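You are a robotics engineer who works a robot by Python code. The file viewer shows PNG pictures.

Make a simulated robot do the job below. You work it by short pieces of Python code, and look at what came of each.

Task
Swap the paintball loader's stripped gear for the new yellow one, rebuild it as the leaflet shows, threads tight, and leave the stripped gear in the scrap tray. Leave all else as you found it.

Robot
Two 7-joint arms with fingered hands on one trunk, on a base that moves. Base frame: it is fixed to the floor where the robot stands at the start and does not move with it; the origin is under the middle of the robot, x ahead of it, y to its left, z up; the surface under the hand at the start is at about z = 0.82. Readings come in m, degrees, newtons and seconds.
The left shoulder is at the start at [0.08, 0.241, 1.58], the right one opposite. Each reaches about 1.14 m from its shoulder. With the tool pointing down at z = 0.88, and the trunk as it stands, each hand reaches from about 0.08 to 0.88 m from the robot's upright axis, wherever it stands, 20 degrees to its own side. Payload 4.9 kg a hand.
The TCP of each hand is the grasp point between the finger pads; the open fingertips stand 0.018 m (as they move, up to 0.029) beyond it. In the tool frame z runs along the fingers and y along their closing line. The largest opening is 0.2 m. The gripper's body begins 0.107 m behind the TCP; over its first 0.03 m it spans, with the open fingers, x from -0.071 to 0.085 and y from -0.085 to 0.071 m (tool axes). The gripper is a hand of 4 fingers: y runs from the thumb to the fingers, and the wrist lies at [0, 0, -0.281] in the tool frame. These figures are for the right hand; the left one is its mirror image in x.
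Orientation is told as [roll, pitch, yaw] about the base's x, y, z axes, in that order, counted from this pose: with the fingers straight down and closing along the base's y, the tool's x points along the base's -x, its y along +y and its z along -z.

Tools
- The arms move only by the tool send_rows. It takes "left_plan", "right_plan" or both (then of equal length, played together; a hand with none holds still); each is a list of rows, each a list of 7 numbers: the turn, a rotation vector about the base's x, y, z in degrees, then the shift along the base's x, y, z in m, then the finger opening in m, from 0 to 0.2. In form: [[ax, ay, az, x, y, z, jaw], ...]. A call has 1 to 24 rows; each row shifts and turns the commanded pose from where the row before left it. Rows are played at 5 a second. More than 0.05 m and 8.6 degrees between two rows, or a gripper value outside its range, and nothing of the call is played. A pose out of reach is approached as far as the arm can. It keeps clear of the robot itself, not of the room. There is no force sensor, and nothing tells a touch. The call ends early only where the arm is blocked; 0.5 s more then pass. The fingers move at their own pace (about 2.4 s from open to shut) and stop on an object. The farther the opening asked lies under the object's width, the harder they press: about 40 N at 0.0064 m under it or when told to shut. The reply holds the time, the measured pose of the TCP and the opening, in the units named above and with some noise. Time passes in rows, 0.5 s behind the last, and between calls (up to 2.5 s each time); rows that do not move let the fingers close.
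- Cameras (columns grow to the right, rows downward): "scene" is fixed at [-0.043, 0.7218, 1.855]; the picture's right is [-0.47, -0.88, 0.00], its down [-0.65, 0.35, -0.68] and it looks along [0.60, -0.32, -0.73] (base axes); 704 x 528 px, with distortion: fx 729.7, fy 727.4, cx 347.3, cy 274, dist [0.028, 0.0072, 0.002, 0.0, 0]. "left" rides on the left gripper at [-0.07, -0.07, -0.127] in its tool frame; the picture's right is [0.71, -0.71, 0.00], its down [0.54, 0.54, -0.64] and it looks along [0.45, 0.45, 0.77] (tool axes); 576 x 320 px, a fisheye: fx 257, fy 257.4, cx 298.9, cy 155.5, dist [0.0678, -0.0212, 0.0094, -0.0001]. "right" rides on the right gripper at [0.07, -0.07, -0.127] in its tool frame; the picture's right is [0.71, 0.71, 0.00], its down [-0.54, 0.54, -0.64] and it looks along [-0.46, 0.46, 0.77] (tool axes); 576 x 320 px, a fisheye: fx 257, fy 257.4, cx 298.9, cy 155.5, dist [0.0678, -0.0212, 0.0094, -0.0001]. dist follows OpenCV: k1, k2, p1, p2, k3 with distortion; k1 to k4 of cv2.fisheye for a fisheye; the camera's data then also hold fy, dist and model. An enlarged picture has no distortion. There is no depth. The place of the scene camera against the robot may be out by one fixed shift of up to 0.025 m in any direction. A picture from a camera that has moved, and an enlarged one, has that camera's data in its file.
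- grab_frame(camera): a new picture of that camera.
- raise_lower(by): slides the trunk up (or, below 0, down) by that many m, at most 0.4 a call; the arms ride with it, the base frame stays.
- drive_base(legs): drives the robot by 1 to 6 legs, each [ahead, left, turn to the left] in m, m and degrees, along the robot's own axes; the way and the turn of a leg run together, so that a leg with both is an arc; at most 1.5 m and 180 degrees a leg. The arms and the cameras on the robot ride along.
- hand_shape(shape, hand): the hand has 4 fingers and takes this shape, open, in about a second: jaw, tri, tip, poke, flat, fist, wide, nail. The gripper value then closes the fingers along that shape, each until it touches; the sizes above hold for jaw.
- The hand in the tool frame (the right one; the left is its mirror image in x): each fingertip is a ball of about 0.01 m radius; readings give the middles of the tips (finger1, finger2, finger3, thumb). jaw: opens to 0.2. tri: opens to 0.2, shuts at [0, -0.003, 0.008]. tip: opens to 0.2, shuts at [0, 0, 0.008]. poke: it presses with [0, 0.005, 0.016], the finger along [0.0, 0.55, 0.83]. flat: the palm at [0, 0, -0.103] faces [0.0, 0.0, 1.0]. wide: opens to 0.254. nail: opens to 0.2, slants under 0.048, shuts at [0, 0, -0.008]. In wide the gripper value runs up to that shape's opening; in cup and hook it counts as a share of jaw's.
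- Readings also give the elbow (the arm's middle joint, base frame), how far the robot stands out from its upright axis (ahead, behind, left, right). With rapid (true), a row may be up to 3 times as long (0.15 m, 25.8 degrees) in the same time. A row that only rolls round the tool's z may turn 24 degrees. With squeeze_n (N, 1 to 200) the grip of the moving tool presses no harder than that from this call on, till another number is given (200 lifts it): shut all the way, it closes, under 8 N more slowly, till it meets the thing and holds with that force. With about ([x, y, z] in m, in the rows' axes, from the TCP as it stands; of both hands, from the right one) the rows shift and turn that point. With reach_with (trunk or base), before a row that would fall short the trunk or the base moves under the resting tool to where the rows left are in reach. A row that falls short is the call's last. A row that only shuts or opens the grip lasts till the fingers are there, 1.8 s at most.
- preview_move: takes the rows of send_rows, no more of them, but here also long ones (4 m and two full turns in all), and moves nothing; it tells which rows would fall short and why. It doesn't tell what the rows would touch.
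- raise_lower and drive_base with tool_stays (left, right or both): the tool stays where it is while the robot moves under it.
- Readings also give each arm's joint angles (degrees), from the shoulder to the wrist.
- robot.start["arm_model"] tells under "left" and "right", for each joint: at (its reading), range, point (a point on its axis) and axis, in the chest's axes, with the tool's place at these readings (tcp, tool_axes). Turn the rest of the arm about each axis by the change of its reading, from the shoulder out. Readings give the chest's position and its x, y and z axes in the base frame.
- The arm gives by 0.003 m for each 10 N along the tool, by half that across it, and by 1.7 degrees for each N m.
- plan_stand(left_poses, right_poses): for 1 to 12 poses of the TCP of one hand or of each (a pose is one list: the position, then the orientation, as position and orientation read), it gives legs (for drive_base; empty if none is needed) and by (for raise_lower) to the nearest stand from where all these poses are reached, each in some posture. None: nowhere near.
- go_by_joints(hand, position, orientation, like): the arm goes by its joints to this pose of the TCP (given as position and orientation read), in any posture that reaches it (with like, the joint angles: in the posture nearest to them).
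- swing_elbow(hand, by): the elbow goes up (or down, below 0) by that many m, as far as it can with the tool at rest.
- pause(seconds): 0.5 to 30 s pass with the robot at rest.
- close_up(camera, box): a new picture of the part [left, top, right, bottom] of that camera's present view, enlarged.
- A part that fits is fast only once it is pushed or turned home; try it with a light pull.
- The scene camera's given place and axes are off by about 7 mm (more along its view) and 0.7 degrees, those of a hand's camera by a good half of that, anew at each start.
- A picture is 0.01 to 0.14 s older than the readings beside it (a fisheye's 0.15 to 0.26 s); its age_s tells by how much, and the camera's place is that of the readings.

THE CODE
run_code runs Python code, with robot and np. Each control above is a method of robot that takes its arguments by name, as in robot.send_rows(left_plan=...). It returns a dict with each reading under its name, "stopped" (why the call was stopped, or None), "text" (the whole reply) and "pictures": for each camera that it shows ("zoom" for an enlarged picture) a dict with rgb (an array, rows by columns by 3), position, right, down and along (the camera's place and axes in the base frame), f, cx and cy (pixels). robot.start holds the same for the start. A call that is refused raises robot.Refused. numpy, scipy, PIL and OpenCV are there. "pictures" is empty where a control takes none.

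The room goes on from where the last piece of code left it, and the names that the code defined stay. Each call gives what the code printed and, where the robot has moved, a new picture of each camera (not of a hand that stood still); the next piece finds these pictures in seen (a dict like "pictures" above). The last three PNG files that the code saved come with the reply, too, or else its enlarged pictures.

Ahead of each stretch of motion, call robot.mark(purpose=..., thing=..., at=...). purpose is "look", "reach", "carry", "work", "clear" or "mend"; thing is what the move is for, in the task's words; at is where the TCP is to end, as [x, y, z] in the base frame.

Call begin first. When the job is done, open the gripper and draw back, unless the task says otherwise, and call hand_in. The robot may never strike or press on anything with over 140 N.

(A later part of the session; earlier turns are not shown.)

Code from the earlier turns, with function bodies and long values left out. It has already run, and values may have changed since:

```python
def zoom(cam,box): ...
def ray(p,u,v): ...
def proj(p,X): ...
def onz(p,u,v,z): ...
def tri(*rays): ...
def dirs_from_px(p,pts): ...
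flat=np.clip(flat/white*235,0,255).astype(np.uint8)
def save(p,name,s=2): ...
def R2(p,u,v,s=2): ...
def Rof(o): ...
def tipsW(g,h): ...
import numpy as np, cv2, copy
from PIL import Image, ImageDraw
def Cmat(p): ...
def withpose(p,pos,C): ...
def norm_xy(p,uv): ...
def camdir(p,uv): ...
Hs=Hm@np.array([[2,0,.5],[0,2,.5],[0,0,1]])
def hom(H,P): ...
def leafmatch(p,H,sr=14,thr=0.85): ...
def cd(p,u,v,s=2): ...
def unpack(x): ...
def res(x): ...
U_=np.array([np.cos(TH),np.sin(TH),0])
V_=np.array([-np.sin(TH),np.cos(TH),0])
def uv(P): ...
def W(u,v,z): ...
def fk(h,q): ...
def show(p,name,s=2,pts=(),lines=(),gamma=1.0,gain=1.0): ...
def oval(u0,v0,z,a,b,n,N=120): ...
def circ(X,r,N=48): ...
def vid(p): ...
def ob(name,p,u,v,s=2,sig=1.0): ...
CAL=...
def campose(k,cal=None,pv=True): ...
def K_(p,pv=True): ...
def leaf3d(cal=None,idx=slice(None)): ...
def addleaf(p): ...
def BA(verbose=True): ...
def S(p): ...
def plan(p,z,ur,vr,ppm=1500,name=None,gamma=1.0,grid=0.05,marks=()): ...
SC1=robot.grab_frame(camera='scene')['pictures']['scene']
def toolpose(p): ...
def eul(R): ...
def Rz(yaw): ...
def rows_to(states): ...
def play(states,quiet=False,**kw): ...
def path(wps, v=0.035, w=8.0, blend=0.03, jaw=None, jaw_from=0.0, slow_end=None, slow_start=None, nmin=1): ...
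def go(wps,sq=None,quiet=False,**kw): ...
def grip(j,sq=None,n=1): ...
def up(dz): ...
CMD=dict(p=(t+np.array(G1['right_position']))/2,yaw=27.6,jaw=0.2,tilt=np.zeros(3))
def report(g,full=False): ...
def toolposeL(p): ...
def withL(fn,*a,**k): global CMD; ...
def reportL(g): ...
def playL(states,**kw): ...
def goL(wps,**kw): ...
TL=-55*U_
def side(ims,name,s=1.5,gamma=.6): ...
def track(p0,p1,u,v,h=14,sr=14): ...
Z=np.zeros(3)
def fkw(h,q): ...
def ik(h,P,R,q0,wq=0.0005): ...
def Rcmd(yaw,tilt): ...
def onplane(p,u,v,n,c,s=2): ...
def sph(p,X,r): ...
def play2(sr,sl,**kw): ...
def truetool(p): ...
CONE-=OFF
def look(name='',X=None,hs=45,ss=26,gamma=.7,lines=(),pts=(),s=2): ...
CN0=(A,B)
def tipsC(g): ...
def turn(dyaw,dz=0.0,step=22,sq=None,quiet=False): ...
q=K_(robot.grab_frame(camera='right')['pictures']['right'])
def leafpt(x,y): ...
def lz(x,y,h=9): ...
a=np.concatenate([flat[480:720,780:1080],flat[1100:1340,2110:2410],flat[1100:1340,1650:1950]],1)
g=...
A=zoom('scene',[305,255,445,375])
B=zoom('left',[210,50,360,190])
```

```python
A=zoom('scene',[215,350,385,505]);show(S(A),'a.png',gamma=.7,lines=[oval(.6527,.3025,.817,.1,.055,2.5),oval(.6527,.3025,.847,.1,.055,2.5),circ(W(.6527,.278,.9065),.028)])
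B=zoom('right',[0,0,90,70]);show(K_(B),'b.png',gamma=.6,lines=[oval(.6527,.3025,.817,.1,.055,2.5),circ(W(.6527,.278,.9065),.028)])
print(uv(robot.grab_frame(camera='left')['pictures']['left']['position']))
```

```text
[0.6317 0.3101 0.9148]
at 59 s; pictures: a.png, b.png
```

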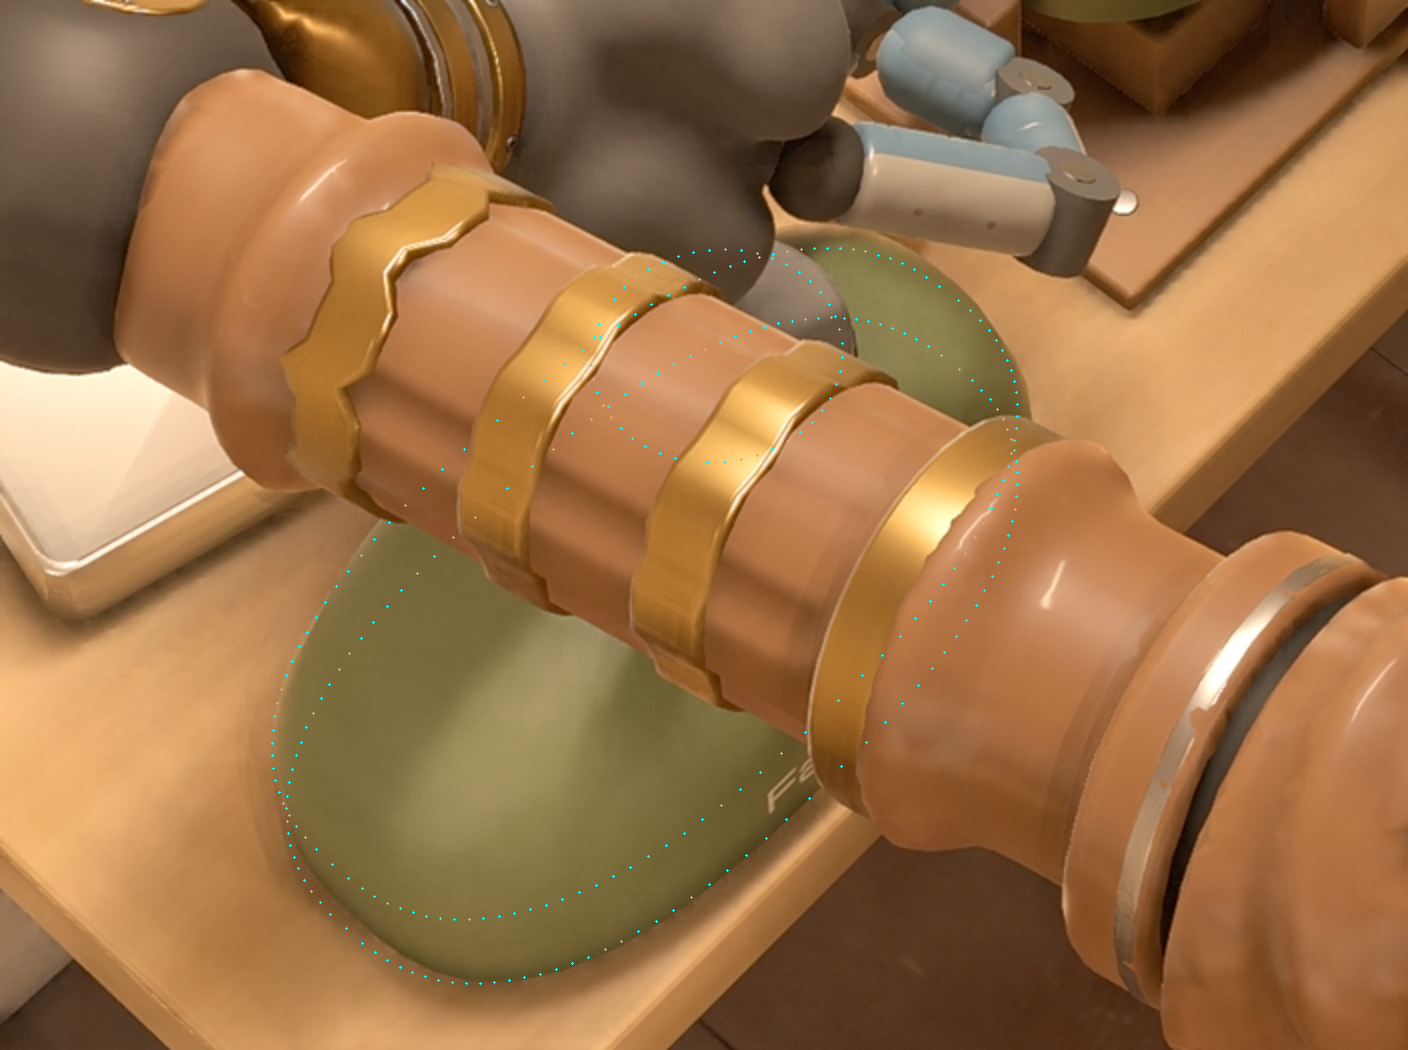

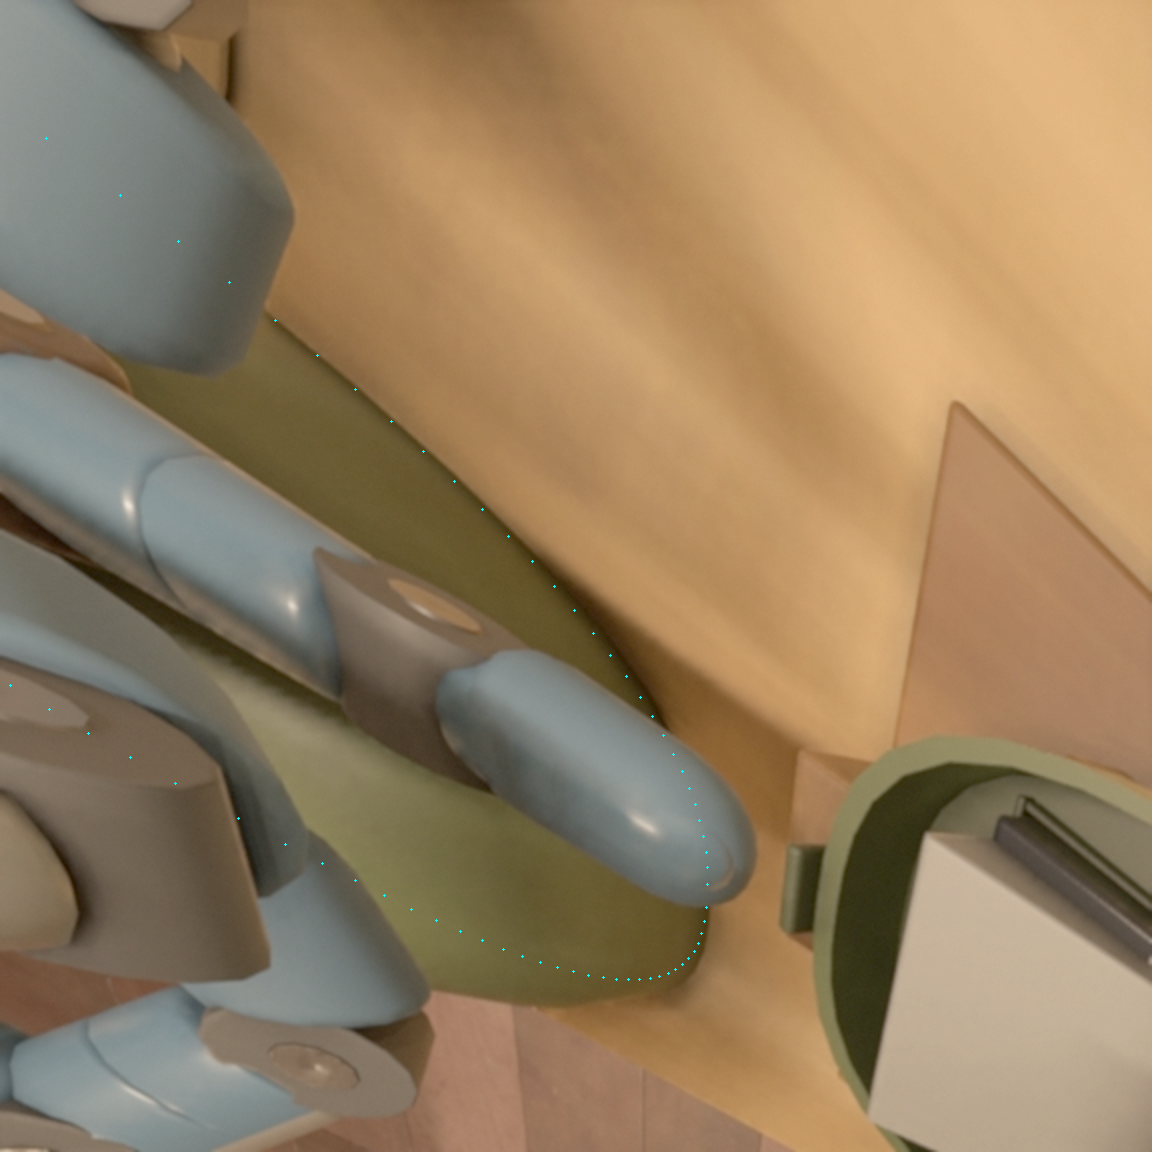

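```python
TL2=-43*U_
robot.mark(purpose='work',thing='lower shell of the paintball loader, held down',at=list(W(0.7015,0.147,0.897)))
sl=[(W(0.7015,v,z),-160.3,.2,-t*U_) for v,z,t in ((.167,.903,49),(.164,.903,43),(.159,.9025,43),(.155,.9015,43),(.151,.8995,43),(.147,.897,43))]
g=playL(sl)
A=zoom('scene',[305,255,445,375]);show(A,'a.png',gamma=.7)
B=zoom('left',[210,50,360,190]);show(B,'b.png',gamma=.6)
```

```text
L t 60.0 stop None cmd uv [0.7015 0.147  0.897 ] | read-cmd(uv) [-0.1  8.3  1.7] cam-cmd [2.2 8.2 2. ] rot err [-0.19  0.13  0.28]
   q [19.9, 13.3, -27.1, 77.3, 49.0, -90.4, -91.5] tips [[-0.0338, -0.0001, -0.0376], [0.0002, 0.0331, -0.0382], [0.0339, 0.0001, -0.0392], [-0.0003, 0.0002, 0.0076]] elbow [0.2863 0.3274 1.1545]
at 60 s; pictures: scene, left, a.png, b.png
```

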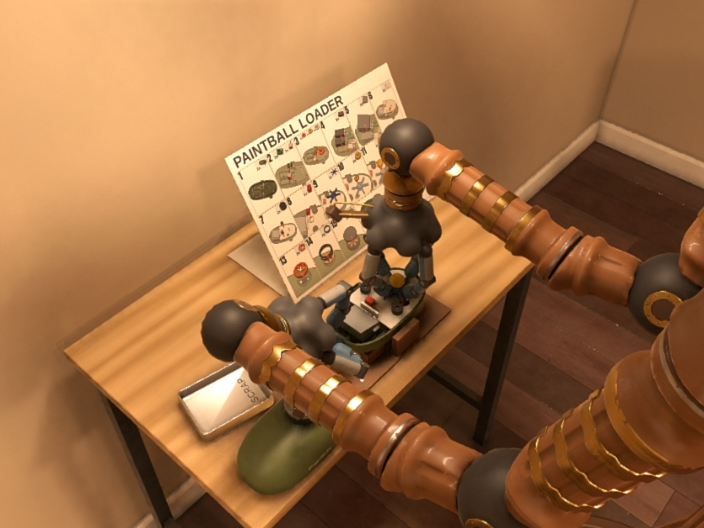

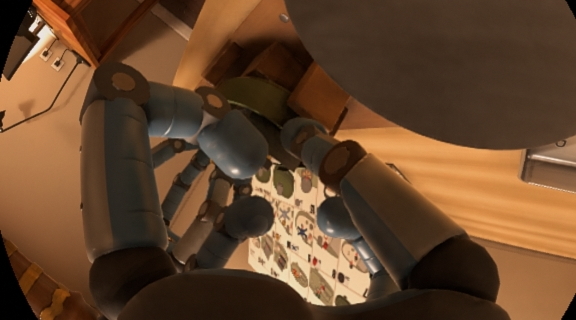

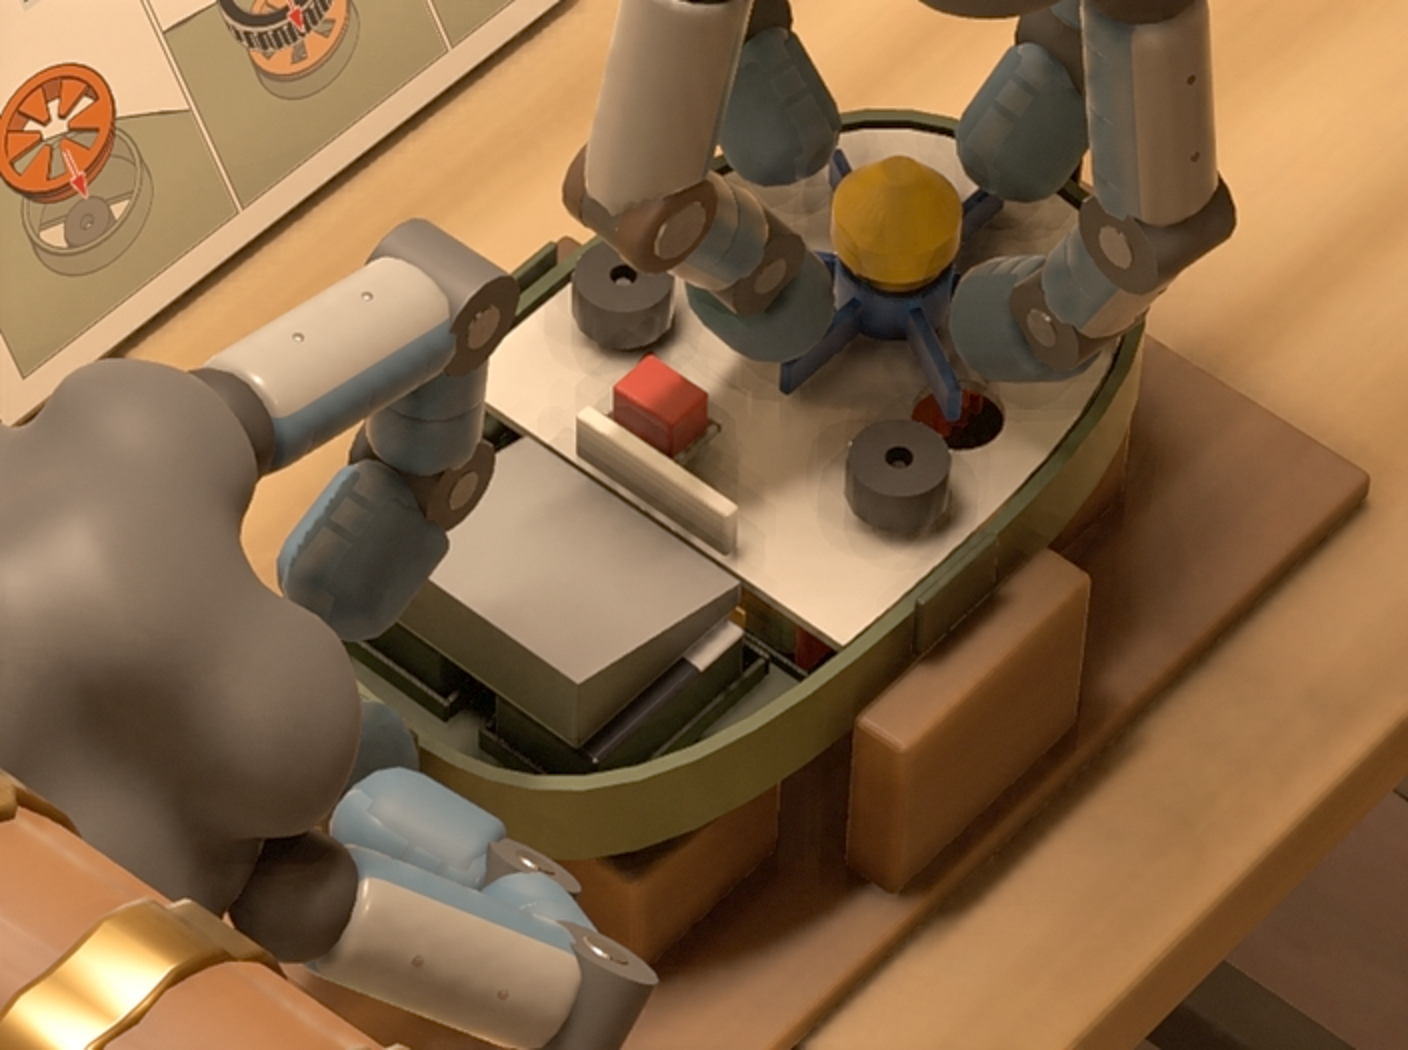

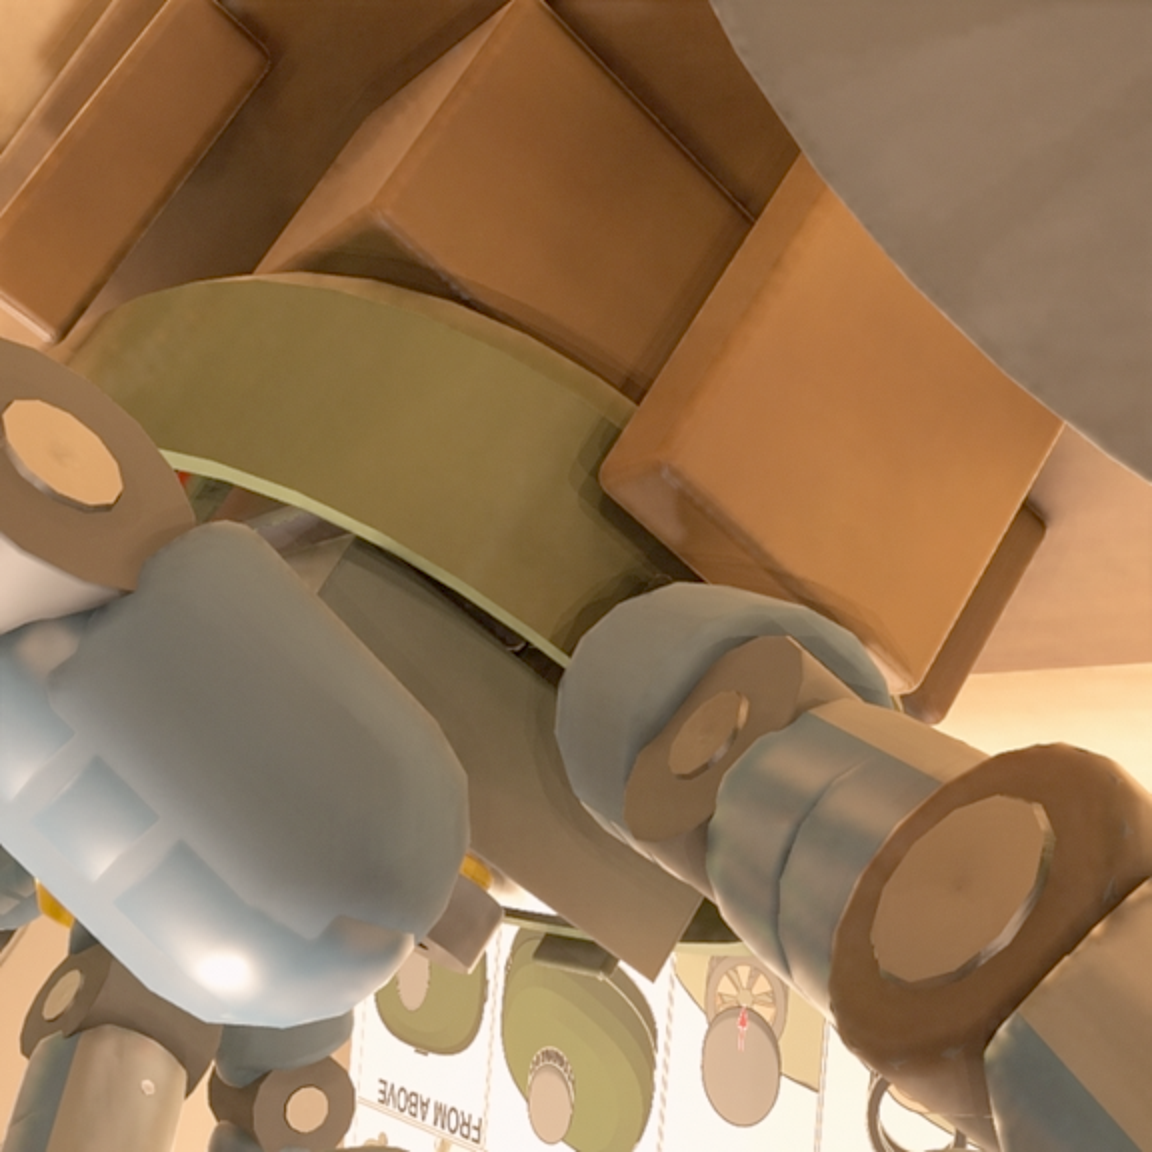

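```python
REF0=zoom('scene',[350,255,445,335])
robot.mark(purpose='work',thing='cone on the paddle shaft',at=list(CONE+[0,0,.928]))
CONE_G=CONE-0.0005*V_+[0,0,.9195]
g=play([(CONE_G,-168,0.042,Z),(CONE_G,-168,0.01,Z)],squeeze_n=40)
CN1=look('1')
g=play([(CONE_G+[0,0,dz],-168,0.01,Z) for dz in (.002,.004,.006,.008)])
CN2=look('2')
A=zoom('scene',[350,255,445,335]);print('nutN',track(REF0,A,325,355,25,16));show(A,'a.png',gamma=.7)
```

```text
t 61.4 stop None | cmd [0.6648 0.2256 0.9195] yaw -168.0 | read-cmd [-0.4  1.7 -1. ] ori [-0.2, -0.1, -167.6] open 0.0221 | cam-cmd [ 0.5  1.2 -1.1] [  -0.15   -0.04 -167.47]
   q [-74.6, 21.6, 79.1, 96.6, -21.2, -100.0, 97.7] tips [[0.0185, -0.0007, 0.0066], [0.0002, 0.0175, 0.0071], [-0.0177, 0.0004, 0.0069], [0.0001, -0.019, 0.0068]]
t 62.5 stop None | cmd [0.6648 0.2256 0.9275] yaw -168.0 | read-cmd [-0.7  0.2  0. ] ori [-0.2, -0.1, -167.6] open 0.0222 | cam-cmd [0.6 0.2 2.4] [  -0.17    0.04 -167.55]
   q [-74.5, 21.8, 78.8, 97.6, -21.5, -101.0, 97.4] tips [[0.0179, 0.0004, 0.0061], [0.0002, 0.0175, 0.0071], [-0.0177, 0.0004, 0.0069], [0.0001, -0.019, 0.0068]]
nutN (array([-0.8085, -0.405 ], dtype=float32), 0.971066415309906)
at 62 s; pictures: scene, right, s2.png, h2.png, a.png
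```

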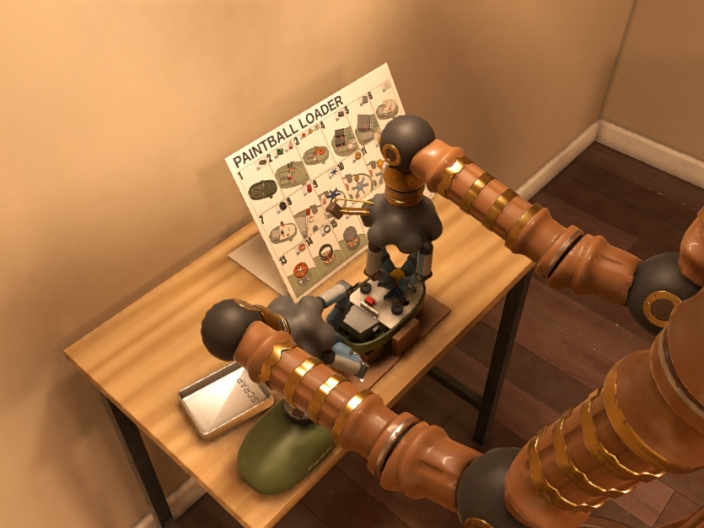

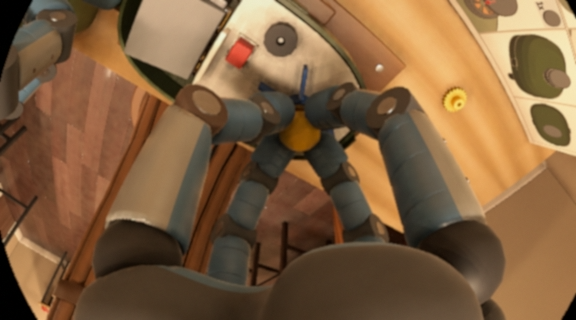

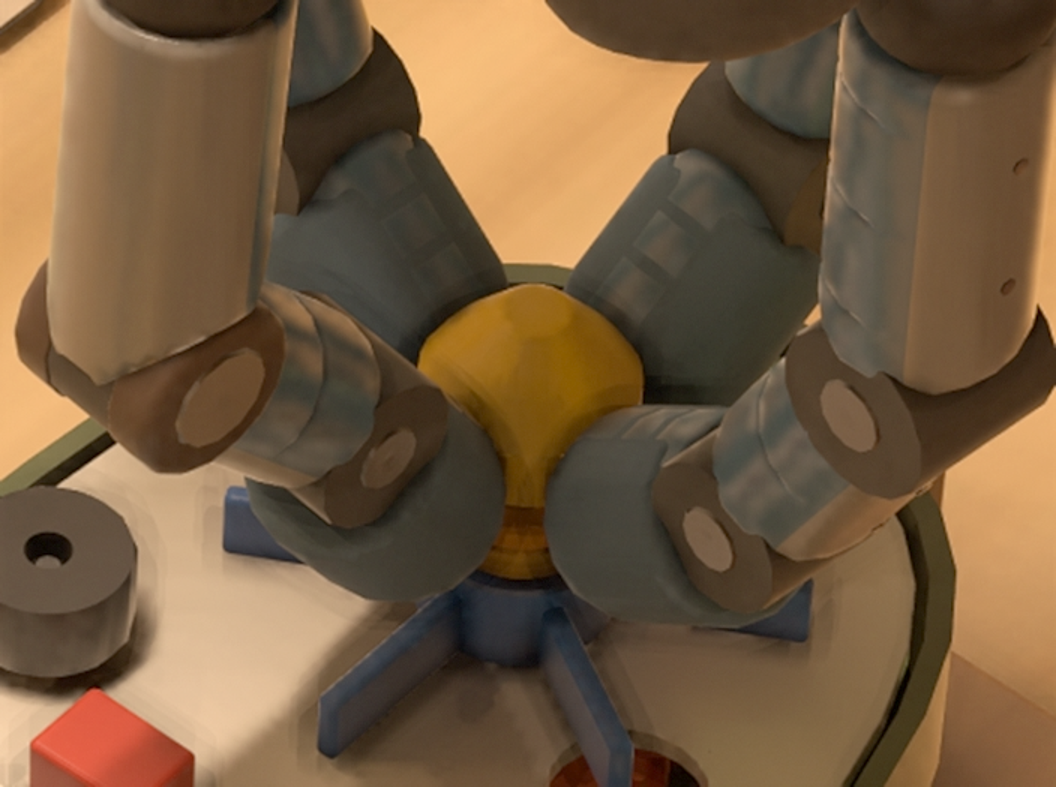

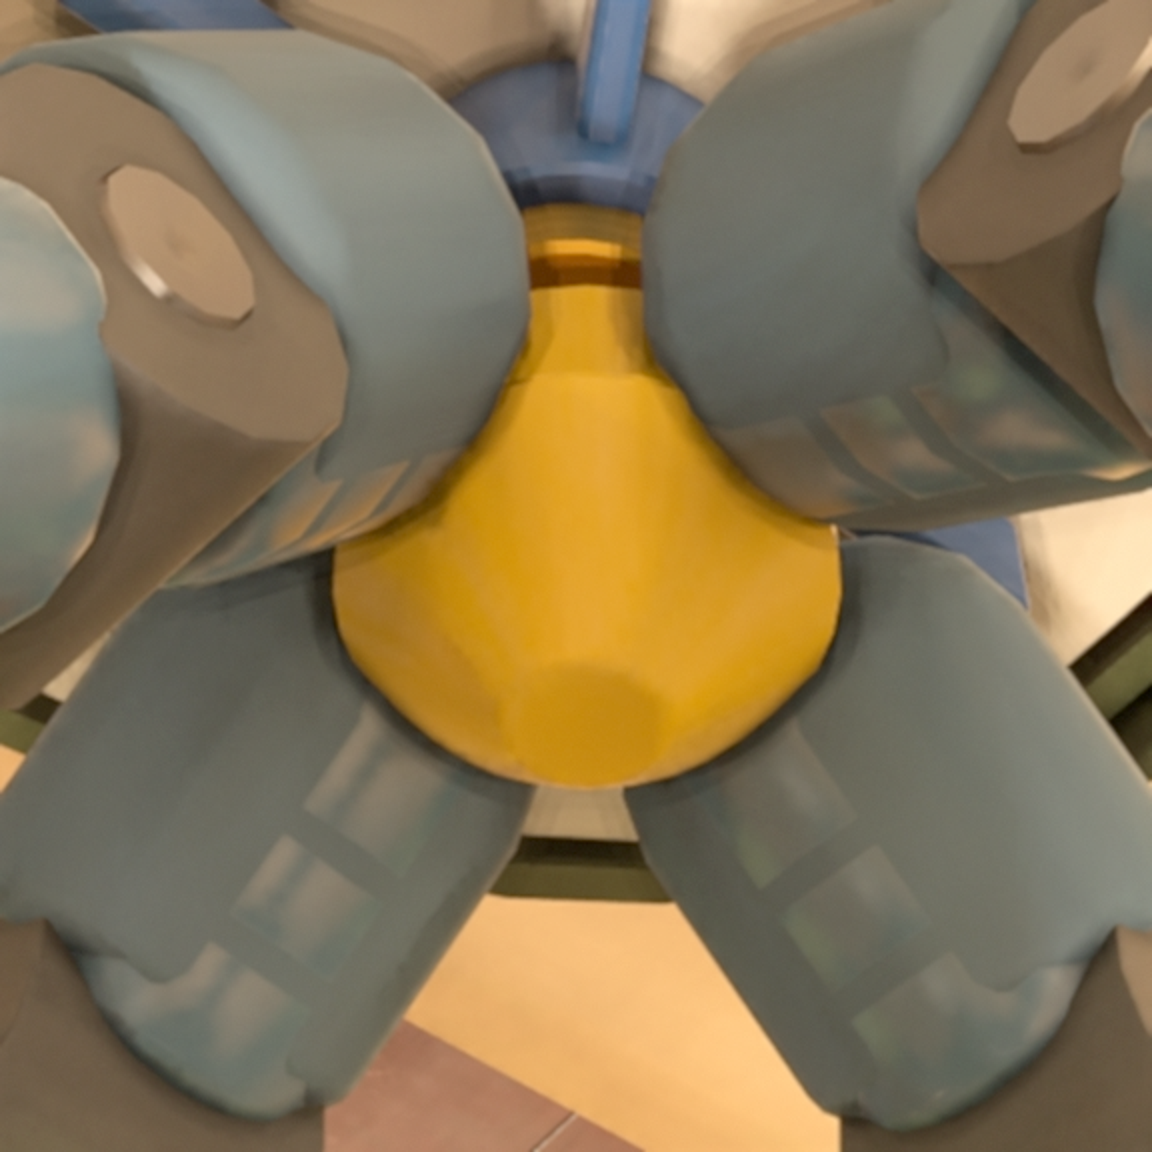

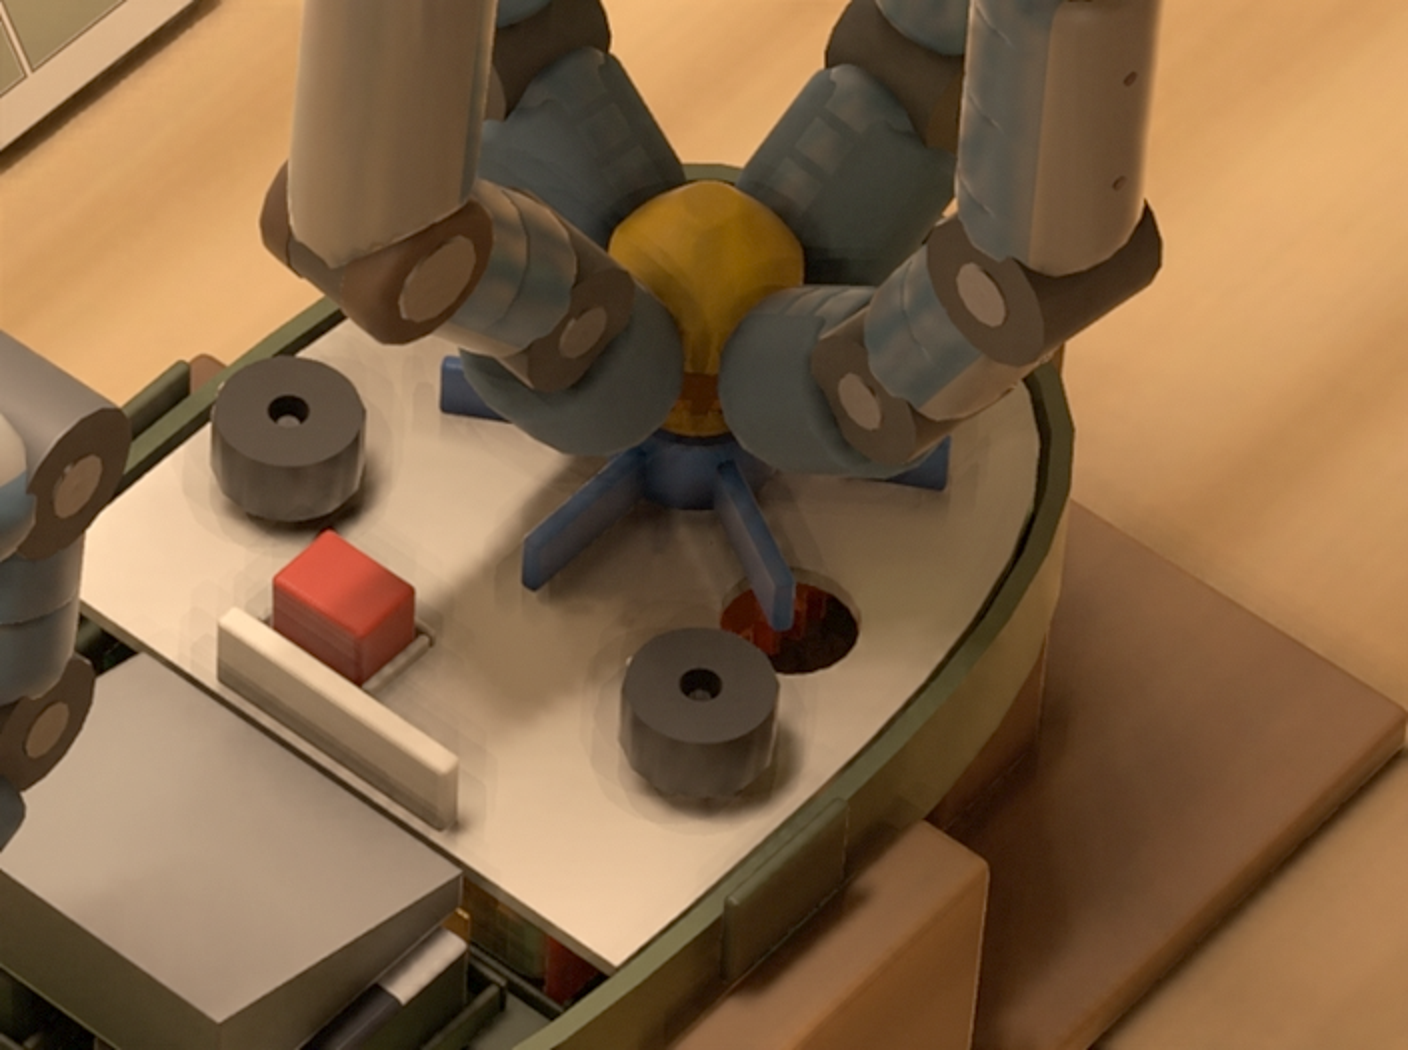

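```python
TZ=0.817
SLOT=dict(cone=W(0.785,-0.345,0))
robot.mark(purpose='carry',thing='cone',at=list(SLOT['cone']+[0,0,.837]))
g=go([(CONE_G+[0,0,.04],-168),(SLOT['cone']+[0,0,.935],-168),(SLOT['cone']+[0,0,.841],-168)],slow_end=0.005,slow_start=0.006,sq=25)
A,B=look()
SH0=zoom('scene',[360,262,440,322]);show(SH0,'a.png',gamma=.8)
```

```text
t 66.3 stop None | cmd [ 0.8554 -0.0602  0.841 ] yaw -168.0 | read-cmd [-1.3 -0.8  1.6] ori [0.0, 0.1, -168.1] open 0.0227 | cam-cmd [ 0.  -1.7  1.1] [   0.12    0.2  -168.05]
   q [-20.8, 27.7, 68.5, 74.6, -25.5, -85.7, 62.4] tips [[0.0189, 0.0002, 0.0072], [-0.0008, 0.0178, 0.0081], [-0.0177, 0.0004, 0.0069], [0.0001, -0.019, 0.0068]]
at 66 s; pictures: scene, right, s.png, h.png, a.png
```

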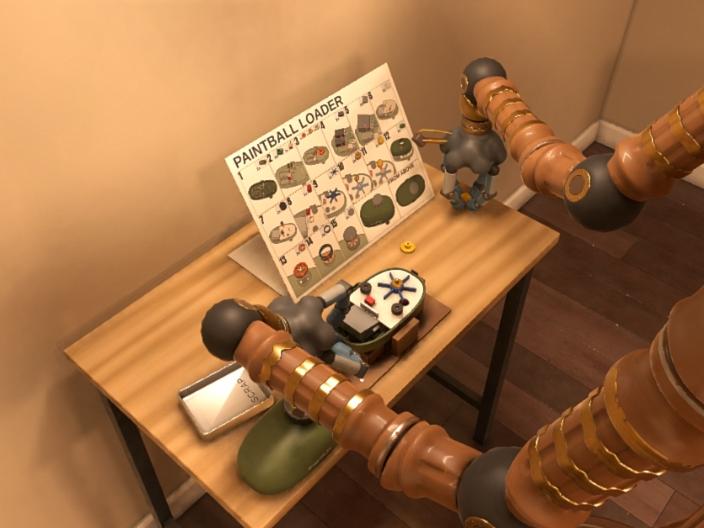

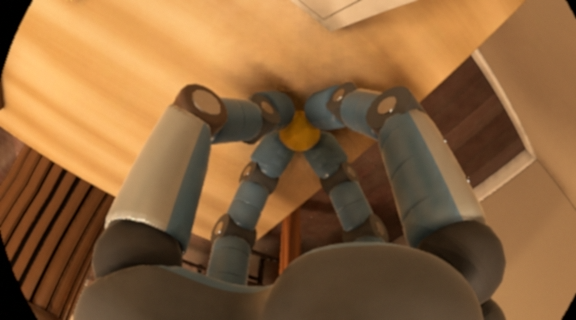

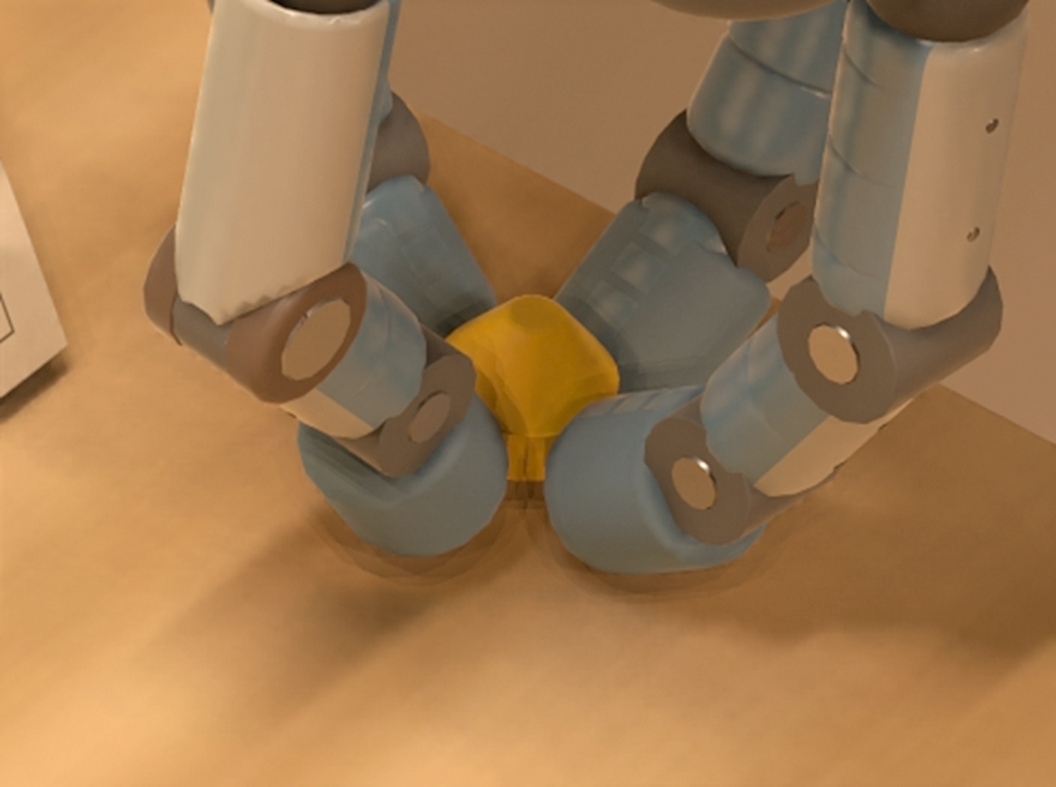

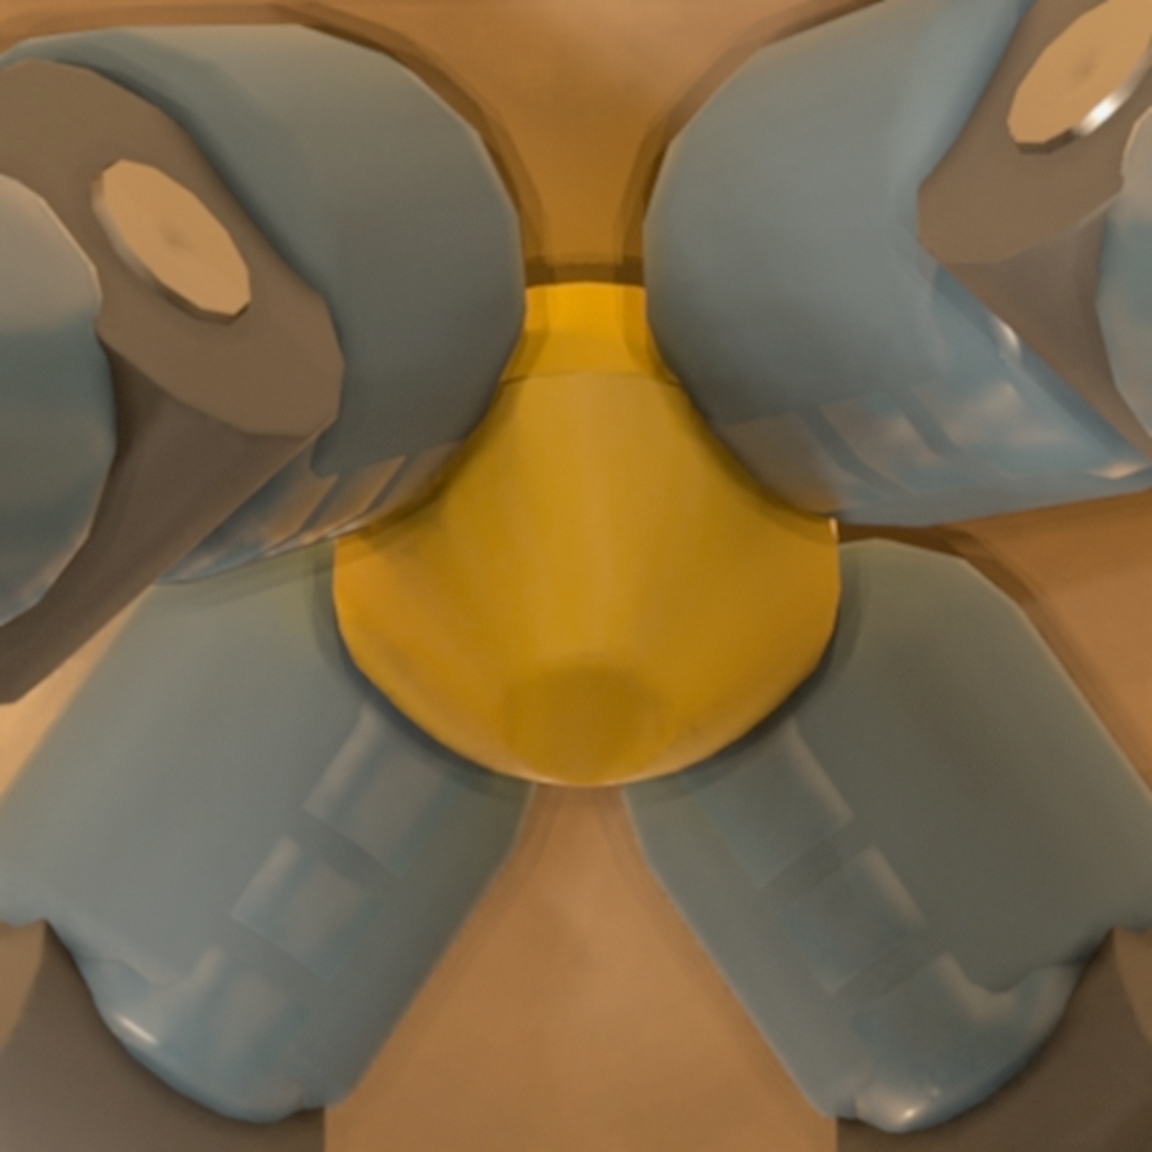

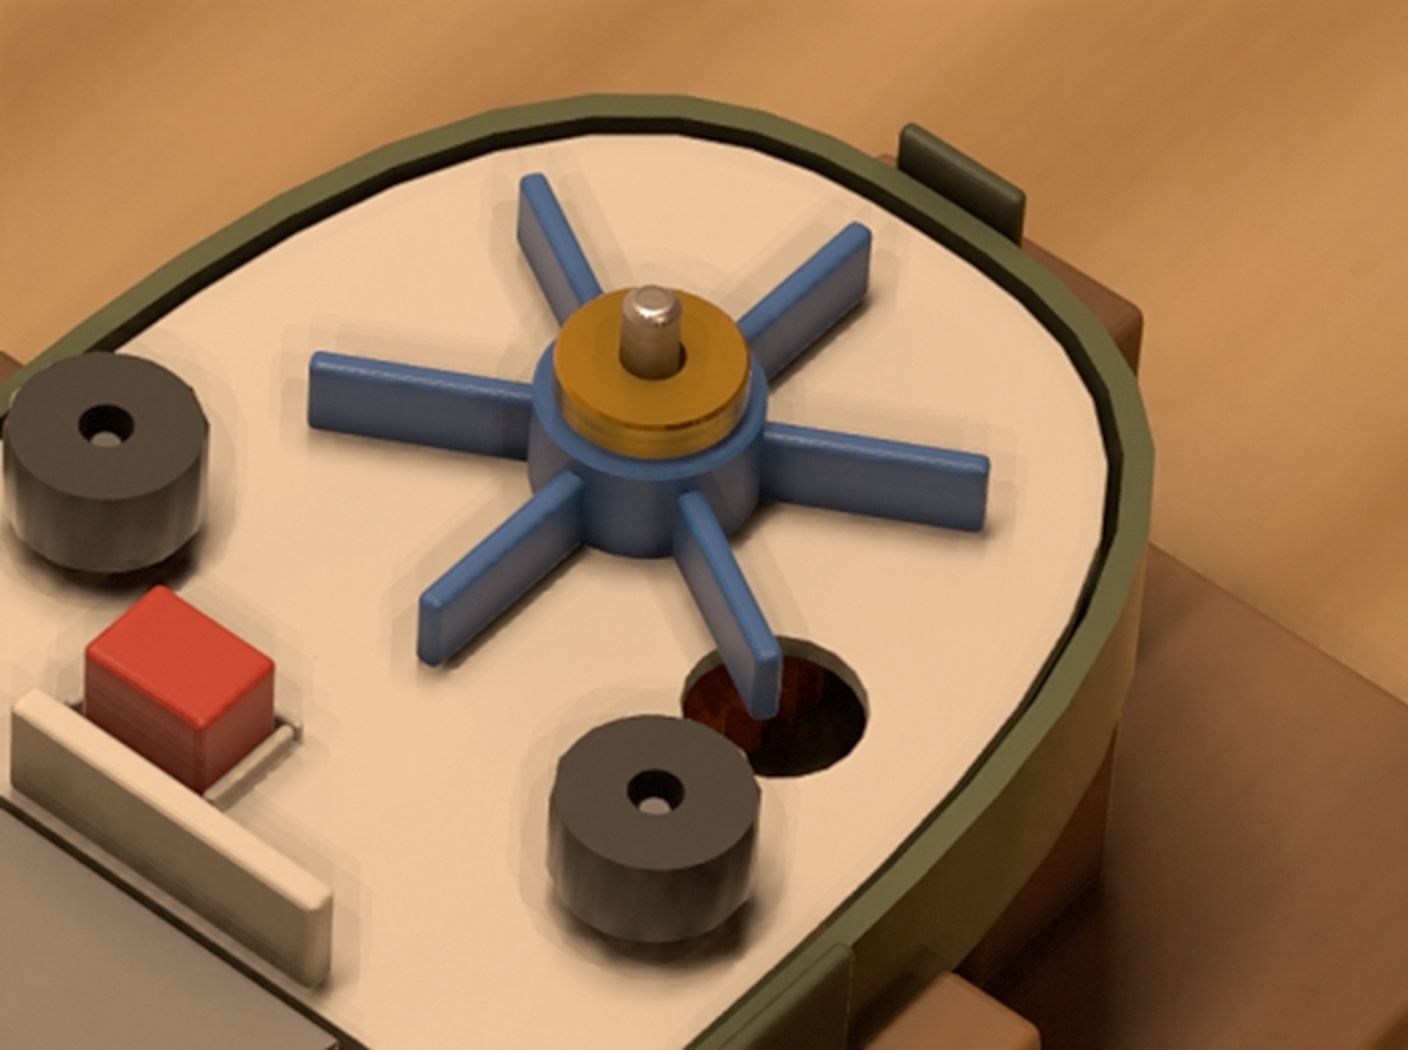

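```python
BOX=[432,160,502,213];A0=zoom('scene',BOX)
g=go([(SLOT['cone']+[0,0,.834],-168)],v=0.003,slow_end=0.002,slow_start=0.003)
A1=zoom('scene',BOX)
for (u,v) in ((555,238),(210,232),(350,225)):
    print(track(A0,A1,u,v,22,30))
X0=CMD['p'];print(proj(S(A0),X0-[0,0,.001])-proj(S(A0),X0));save(A1,'a.png',1.5)
```

```text
t 67.1 stop None | cmd [ 0.8554 -0.0602  0.834 ] yaw -168.0 | read-cmd [-0.8  0.5  4.4] ori [0.0, 0.1, -168.2] open 0.0223 | cam-cmd [-0.3  0.1  5.4] [   0.09    0.09 -168.11]
   q [-20.3, 27.8, 68.4, 73.7, -25.7, -85.0, 62.6] tips [[0.0189, 0.0002, 0.0072], [-0.0001, 0.0179, 0.0071], [-0.0177, 0.0004, 0.0069], [0.0001, -0.019, 0.0068]]
(array([-5.1308, 14.8636], dtype=float32), 0.9416906237602234)
(array([  0.0604, -10.6116], dtype=float32), 0.9938905239105225)
(array([11.5865,  6.253 ], dtype=float32), 0.9663934111595154)
[[-0.547   3.5619]]
at 67 s; pictures: scene, right, a.png
```

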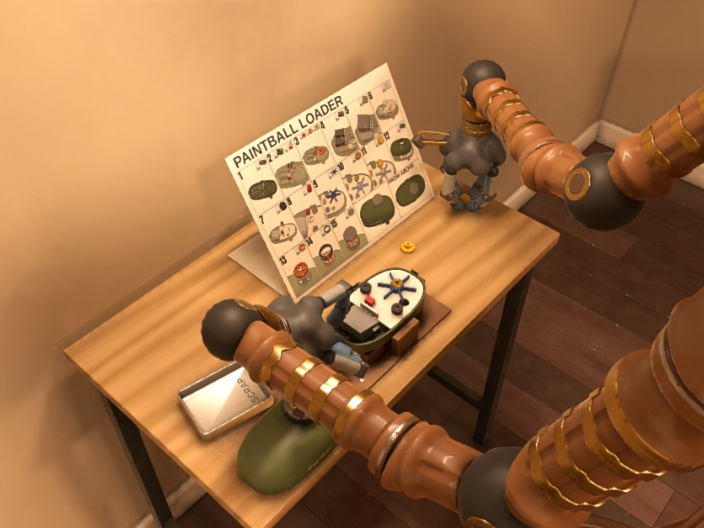

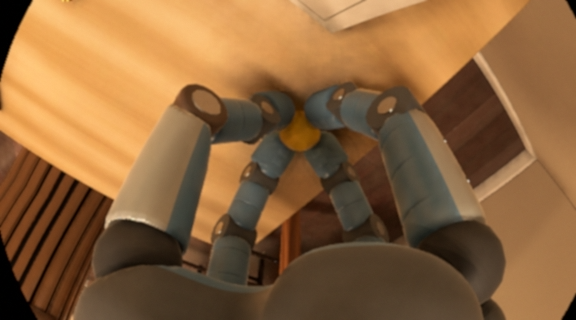

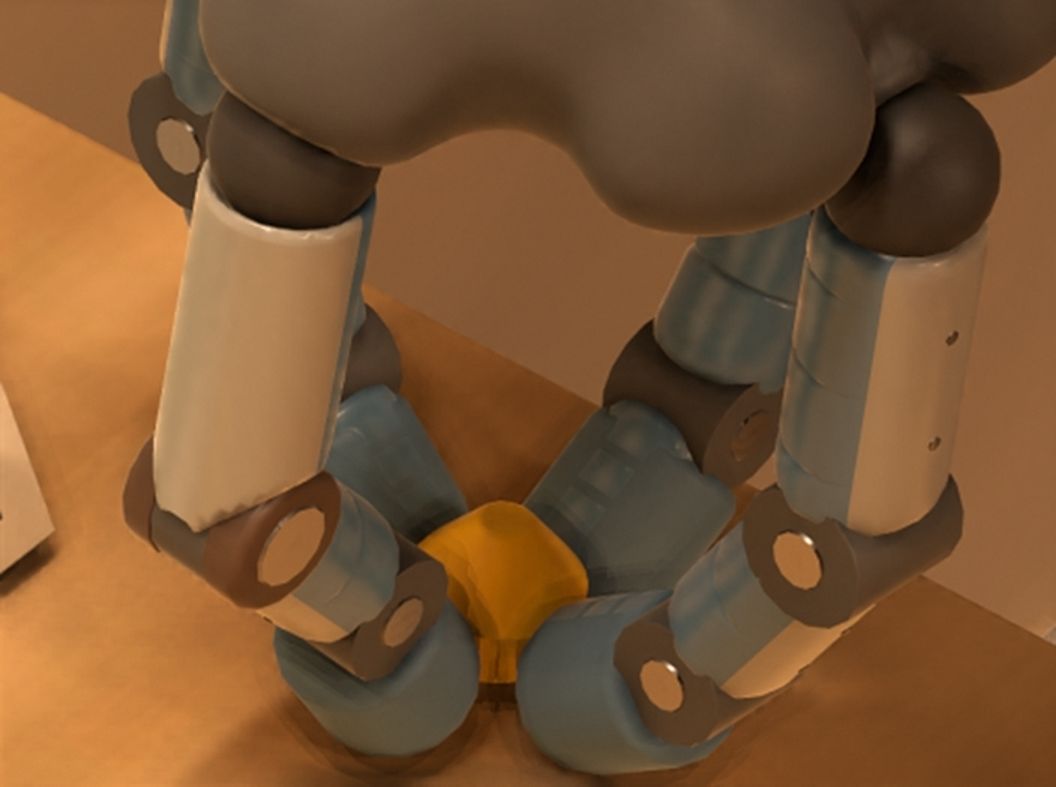

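```python
robot.mark(purpose='clear',thing='cone',at=list(SLOT['cone']+[0,0,.88]))
Pc=SLOT['cone']+[0,0,.8378]
g=play([(Pc,-168,0.01,Z),(Pc,-168,0.034,Z)])
CN3=look()
```

```text
t 68.9 stop None | cmd [ 0.8554 -0.0602  0.8378] yaw -168.0 | read-cmd [-0.2  0.3  0.9] ori [0.0, 0.1, -168.1] open 0.0345 | cam-cmd [ 0.5 -1.1  1.6] [   0.14    0.11 -168.06]
   q [-20.4, 27.8, 68.4, 74.0, -25.5, -85.2, 62.5] tips [[0.0258, 0.0, 0.0082], [0.0005, 0.0263, 0.0075], [-0.0251, -0.0005, 0.0068], [0.0003, -0.0251, 0.0068]]
at 69 s; pictures: scene, right, s.png, h.png
```

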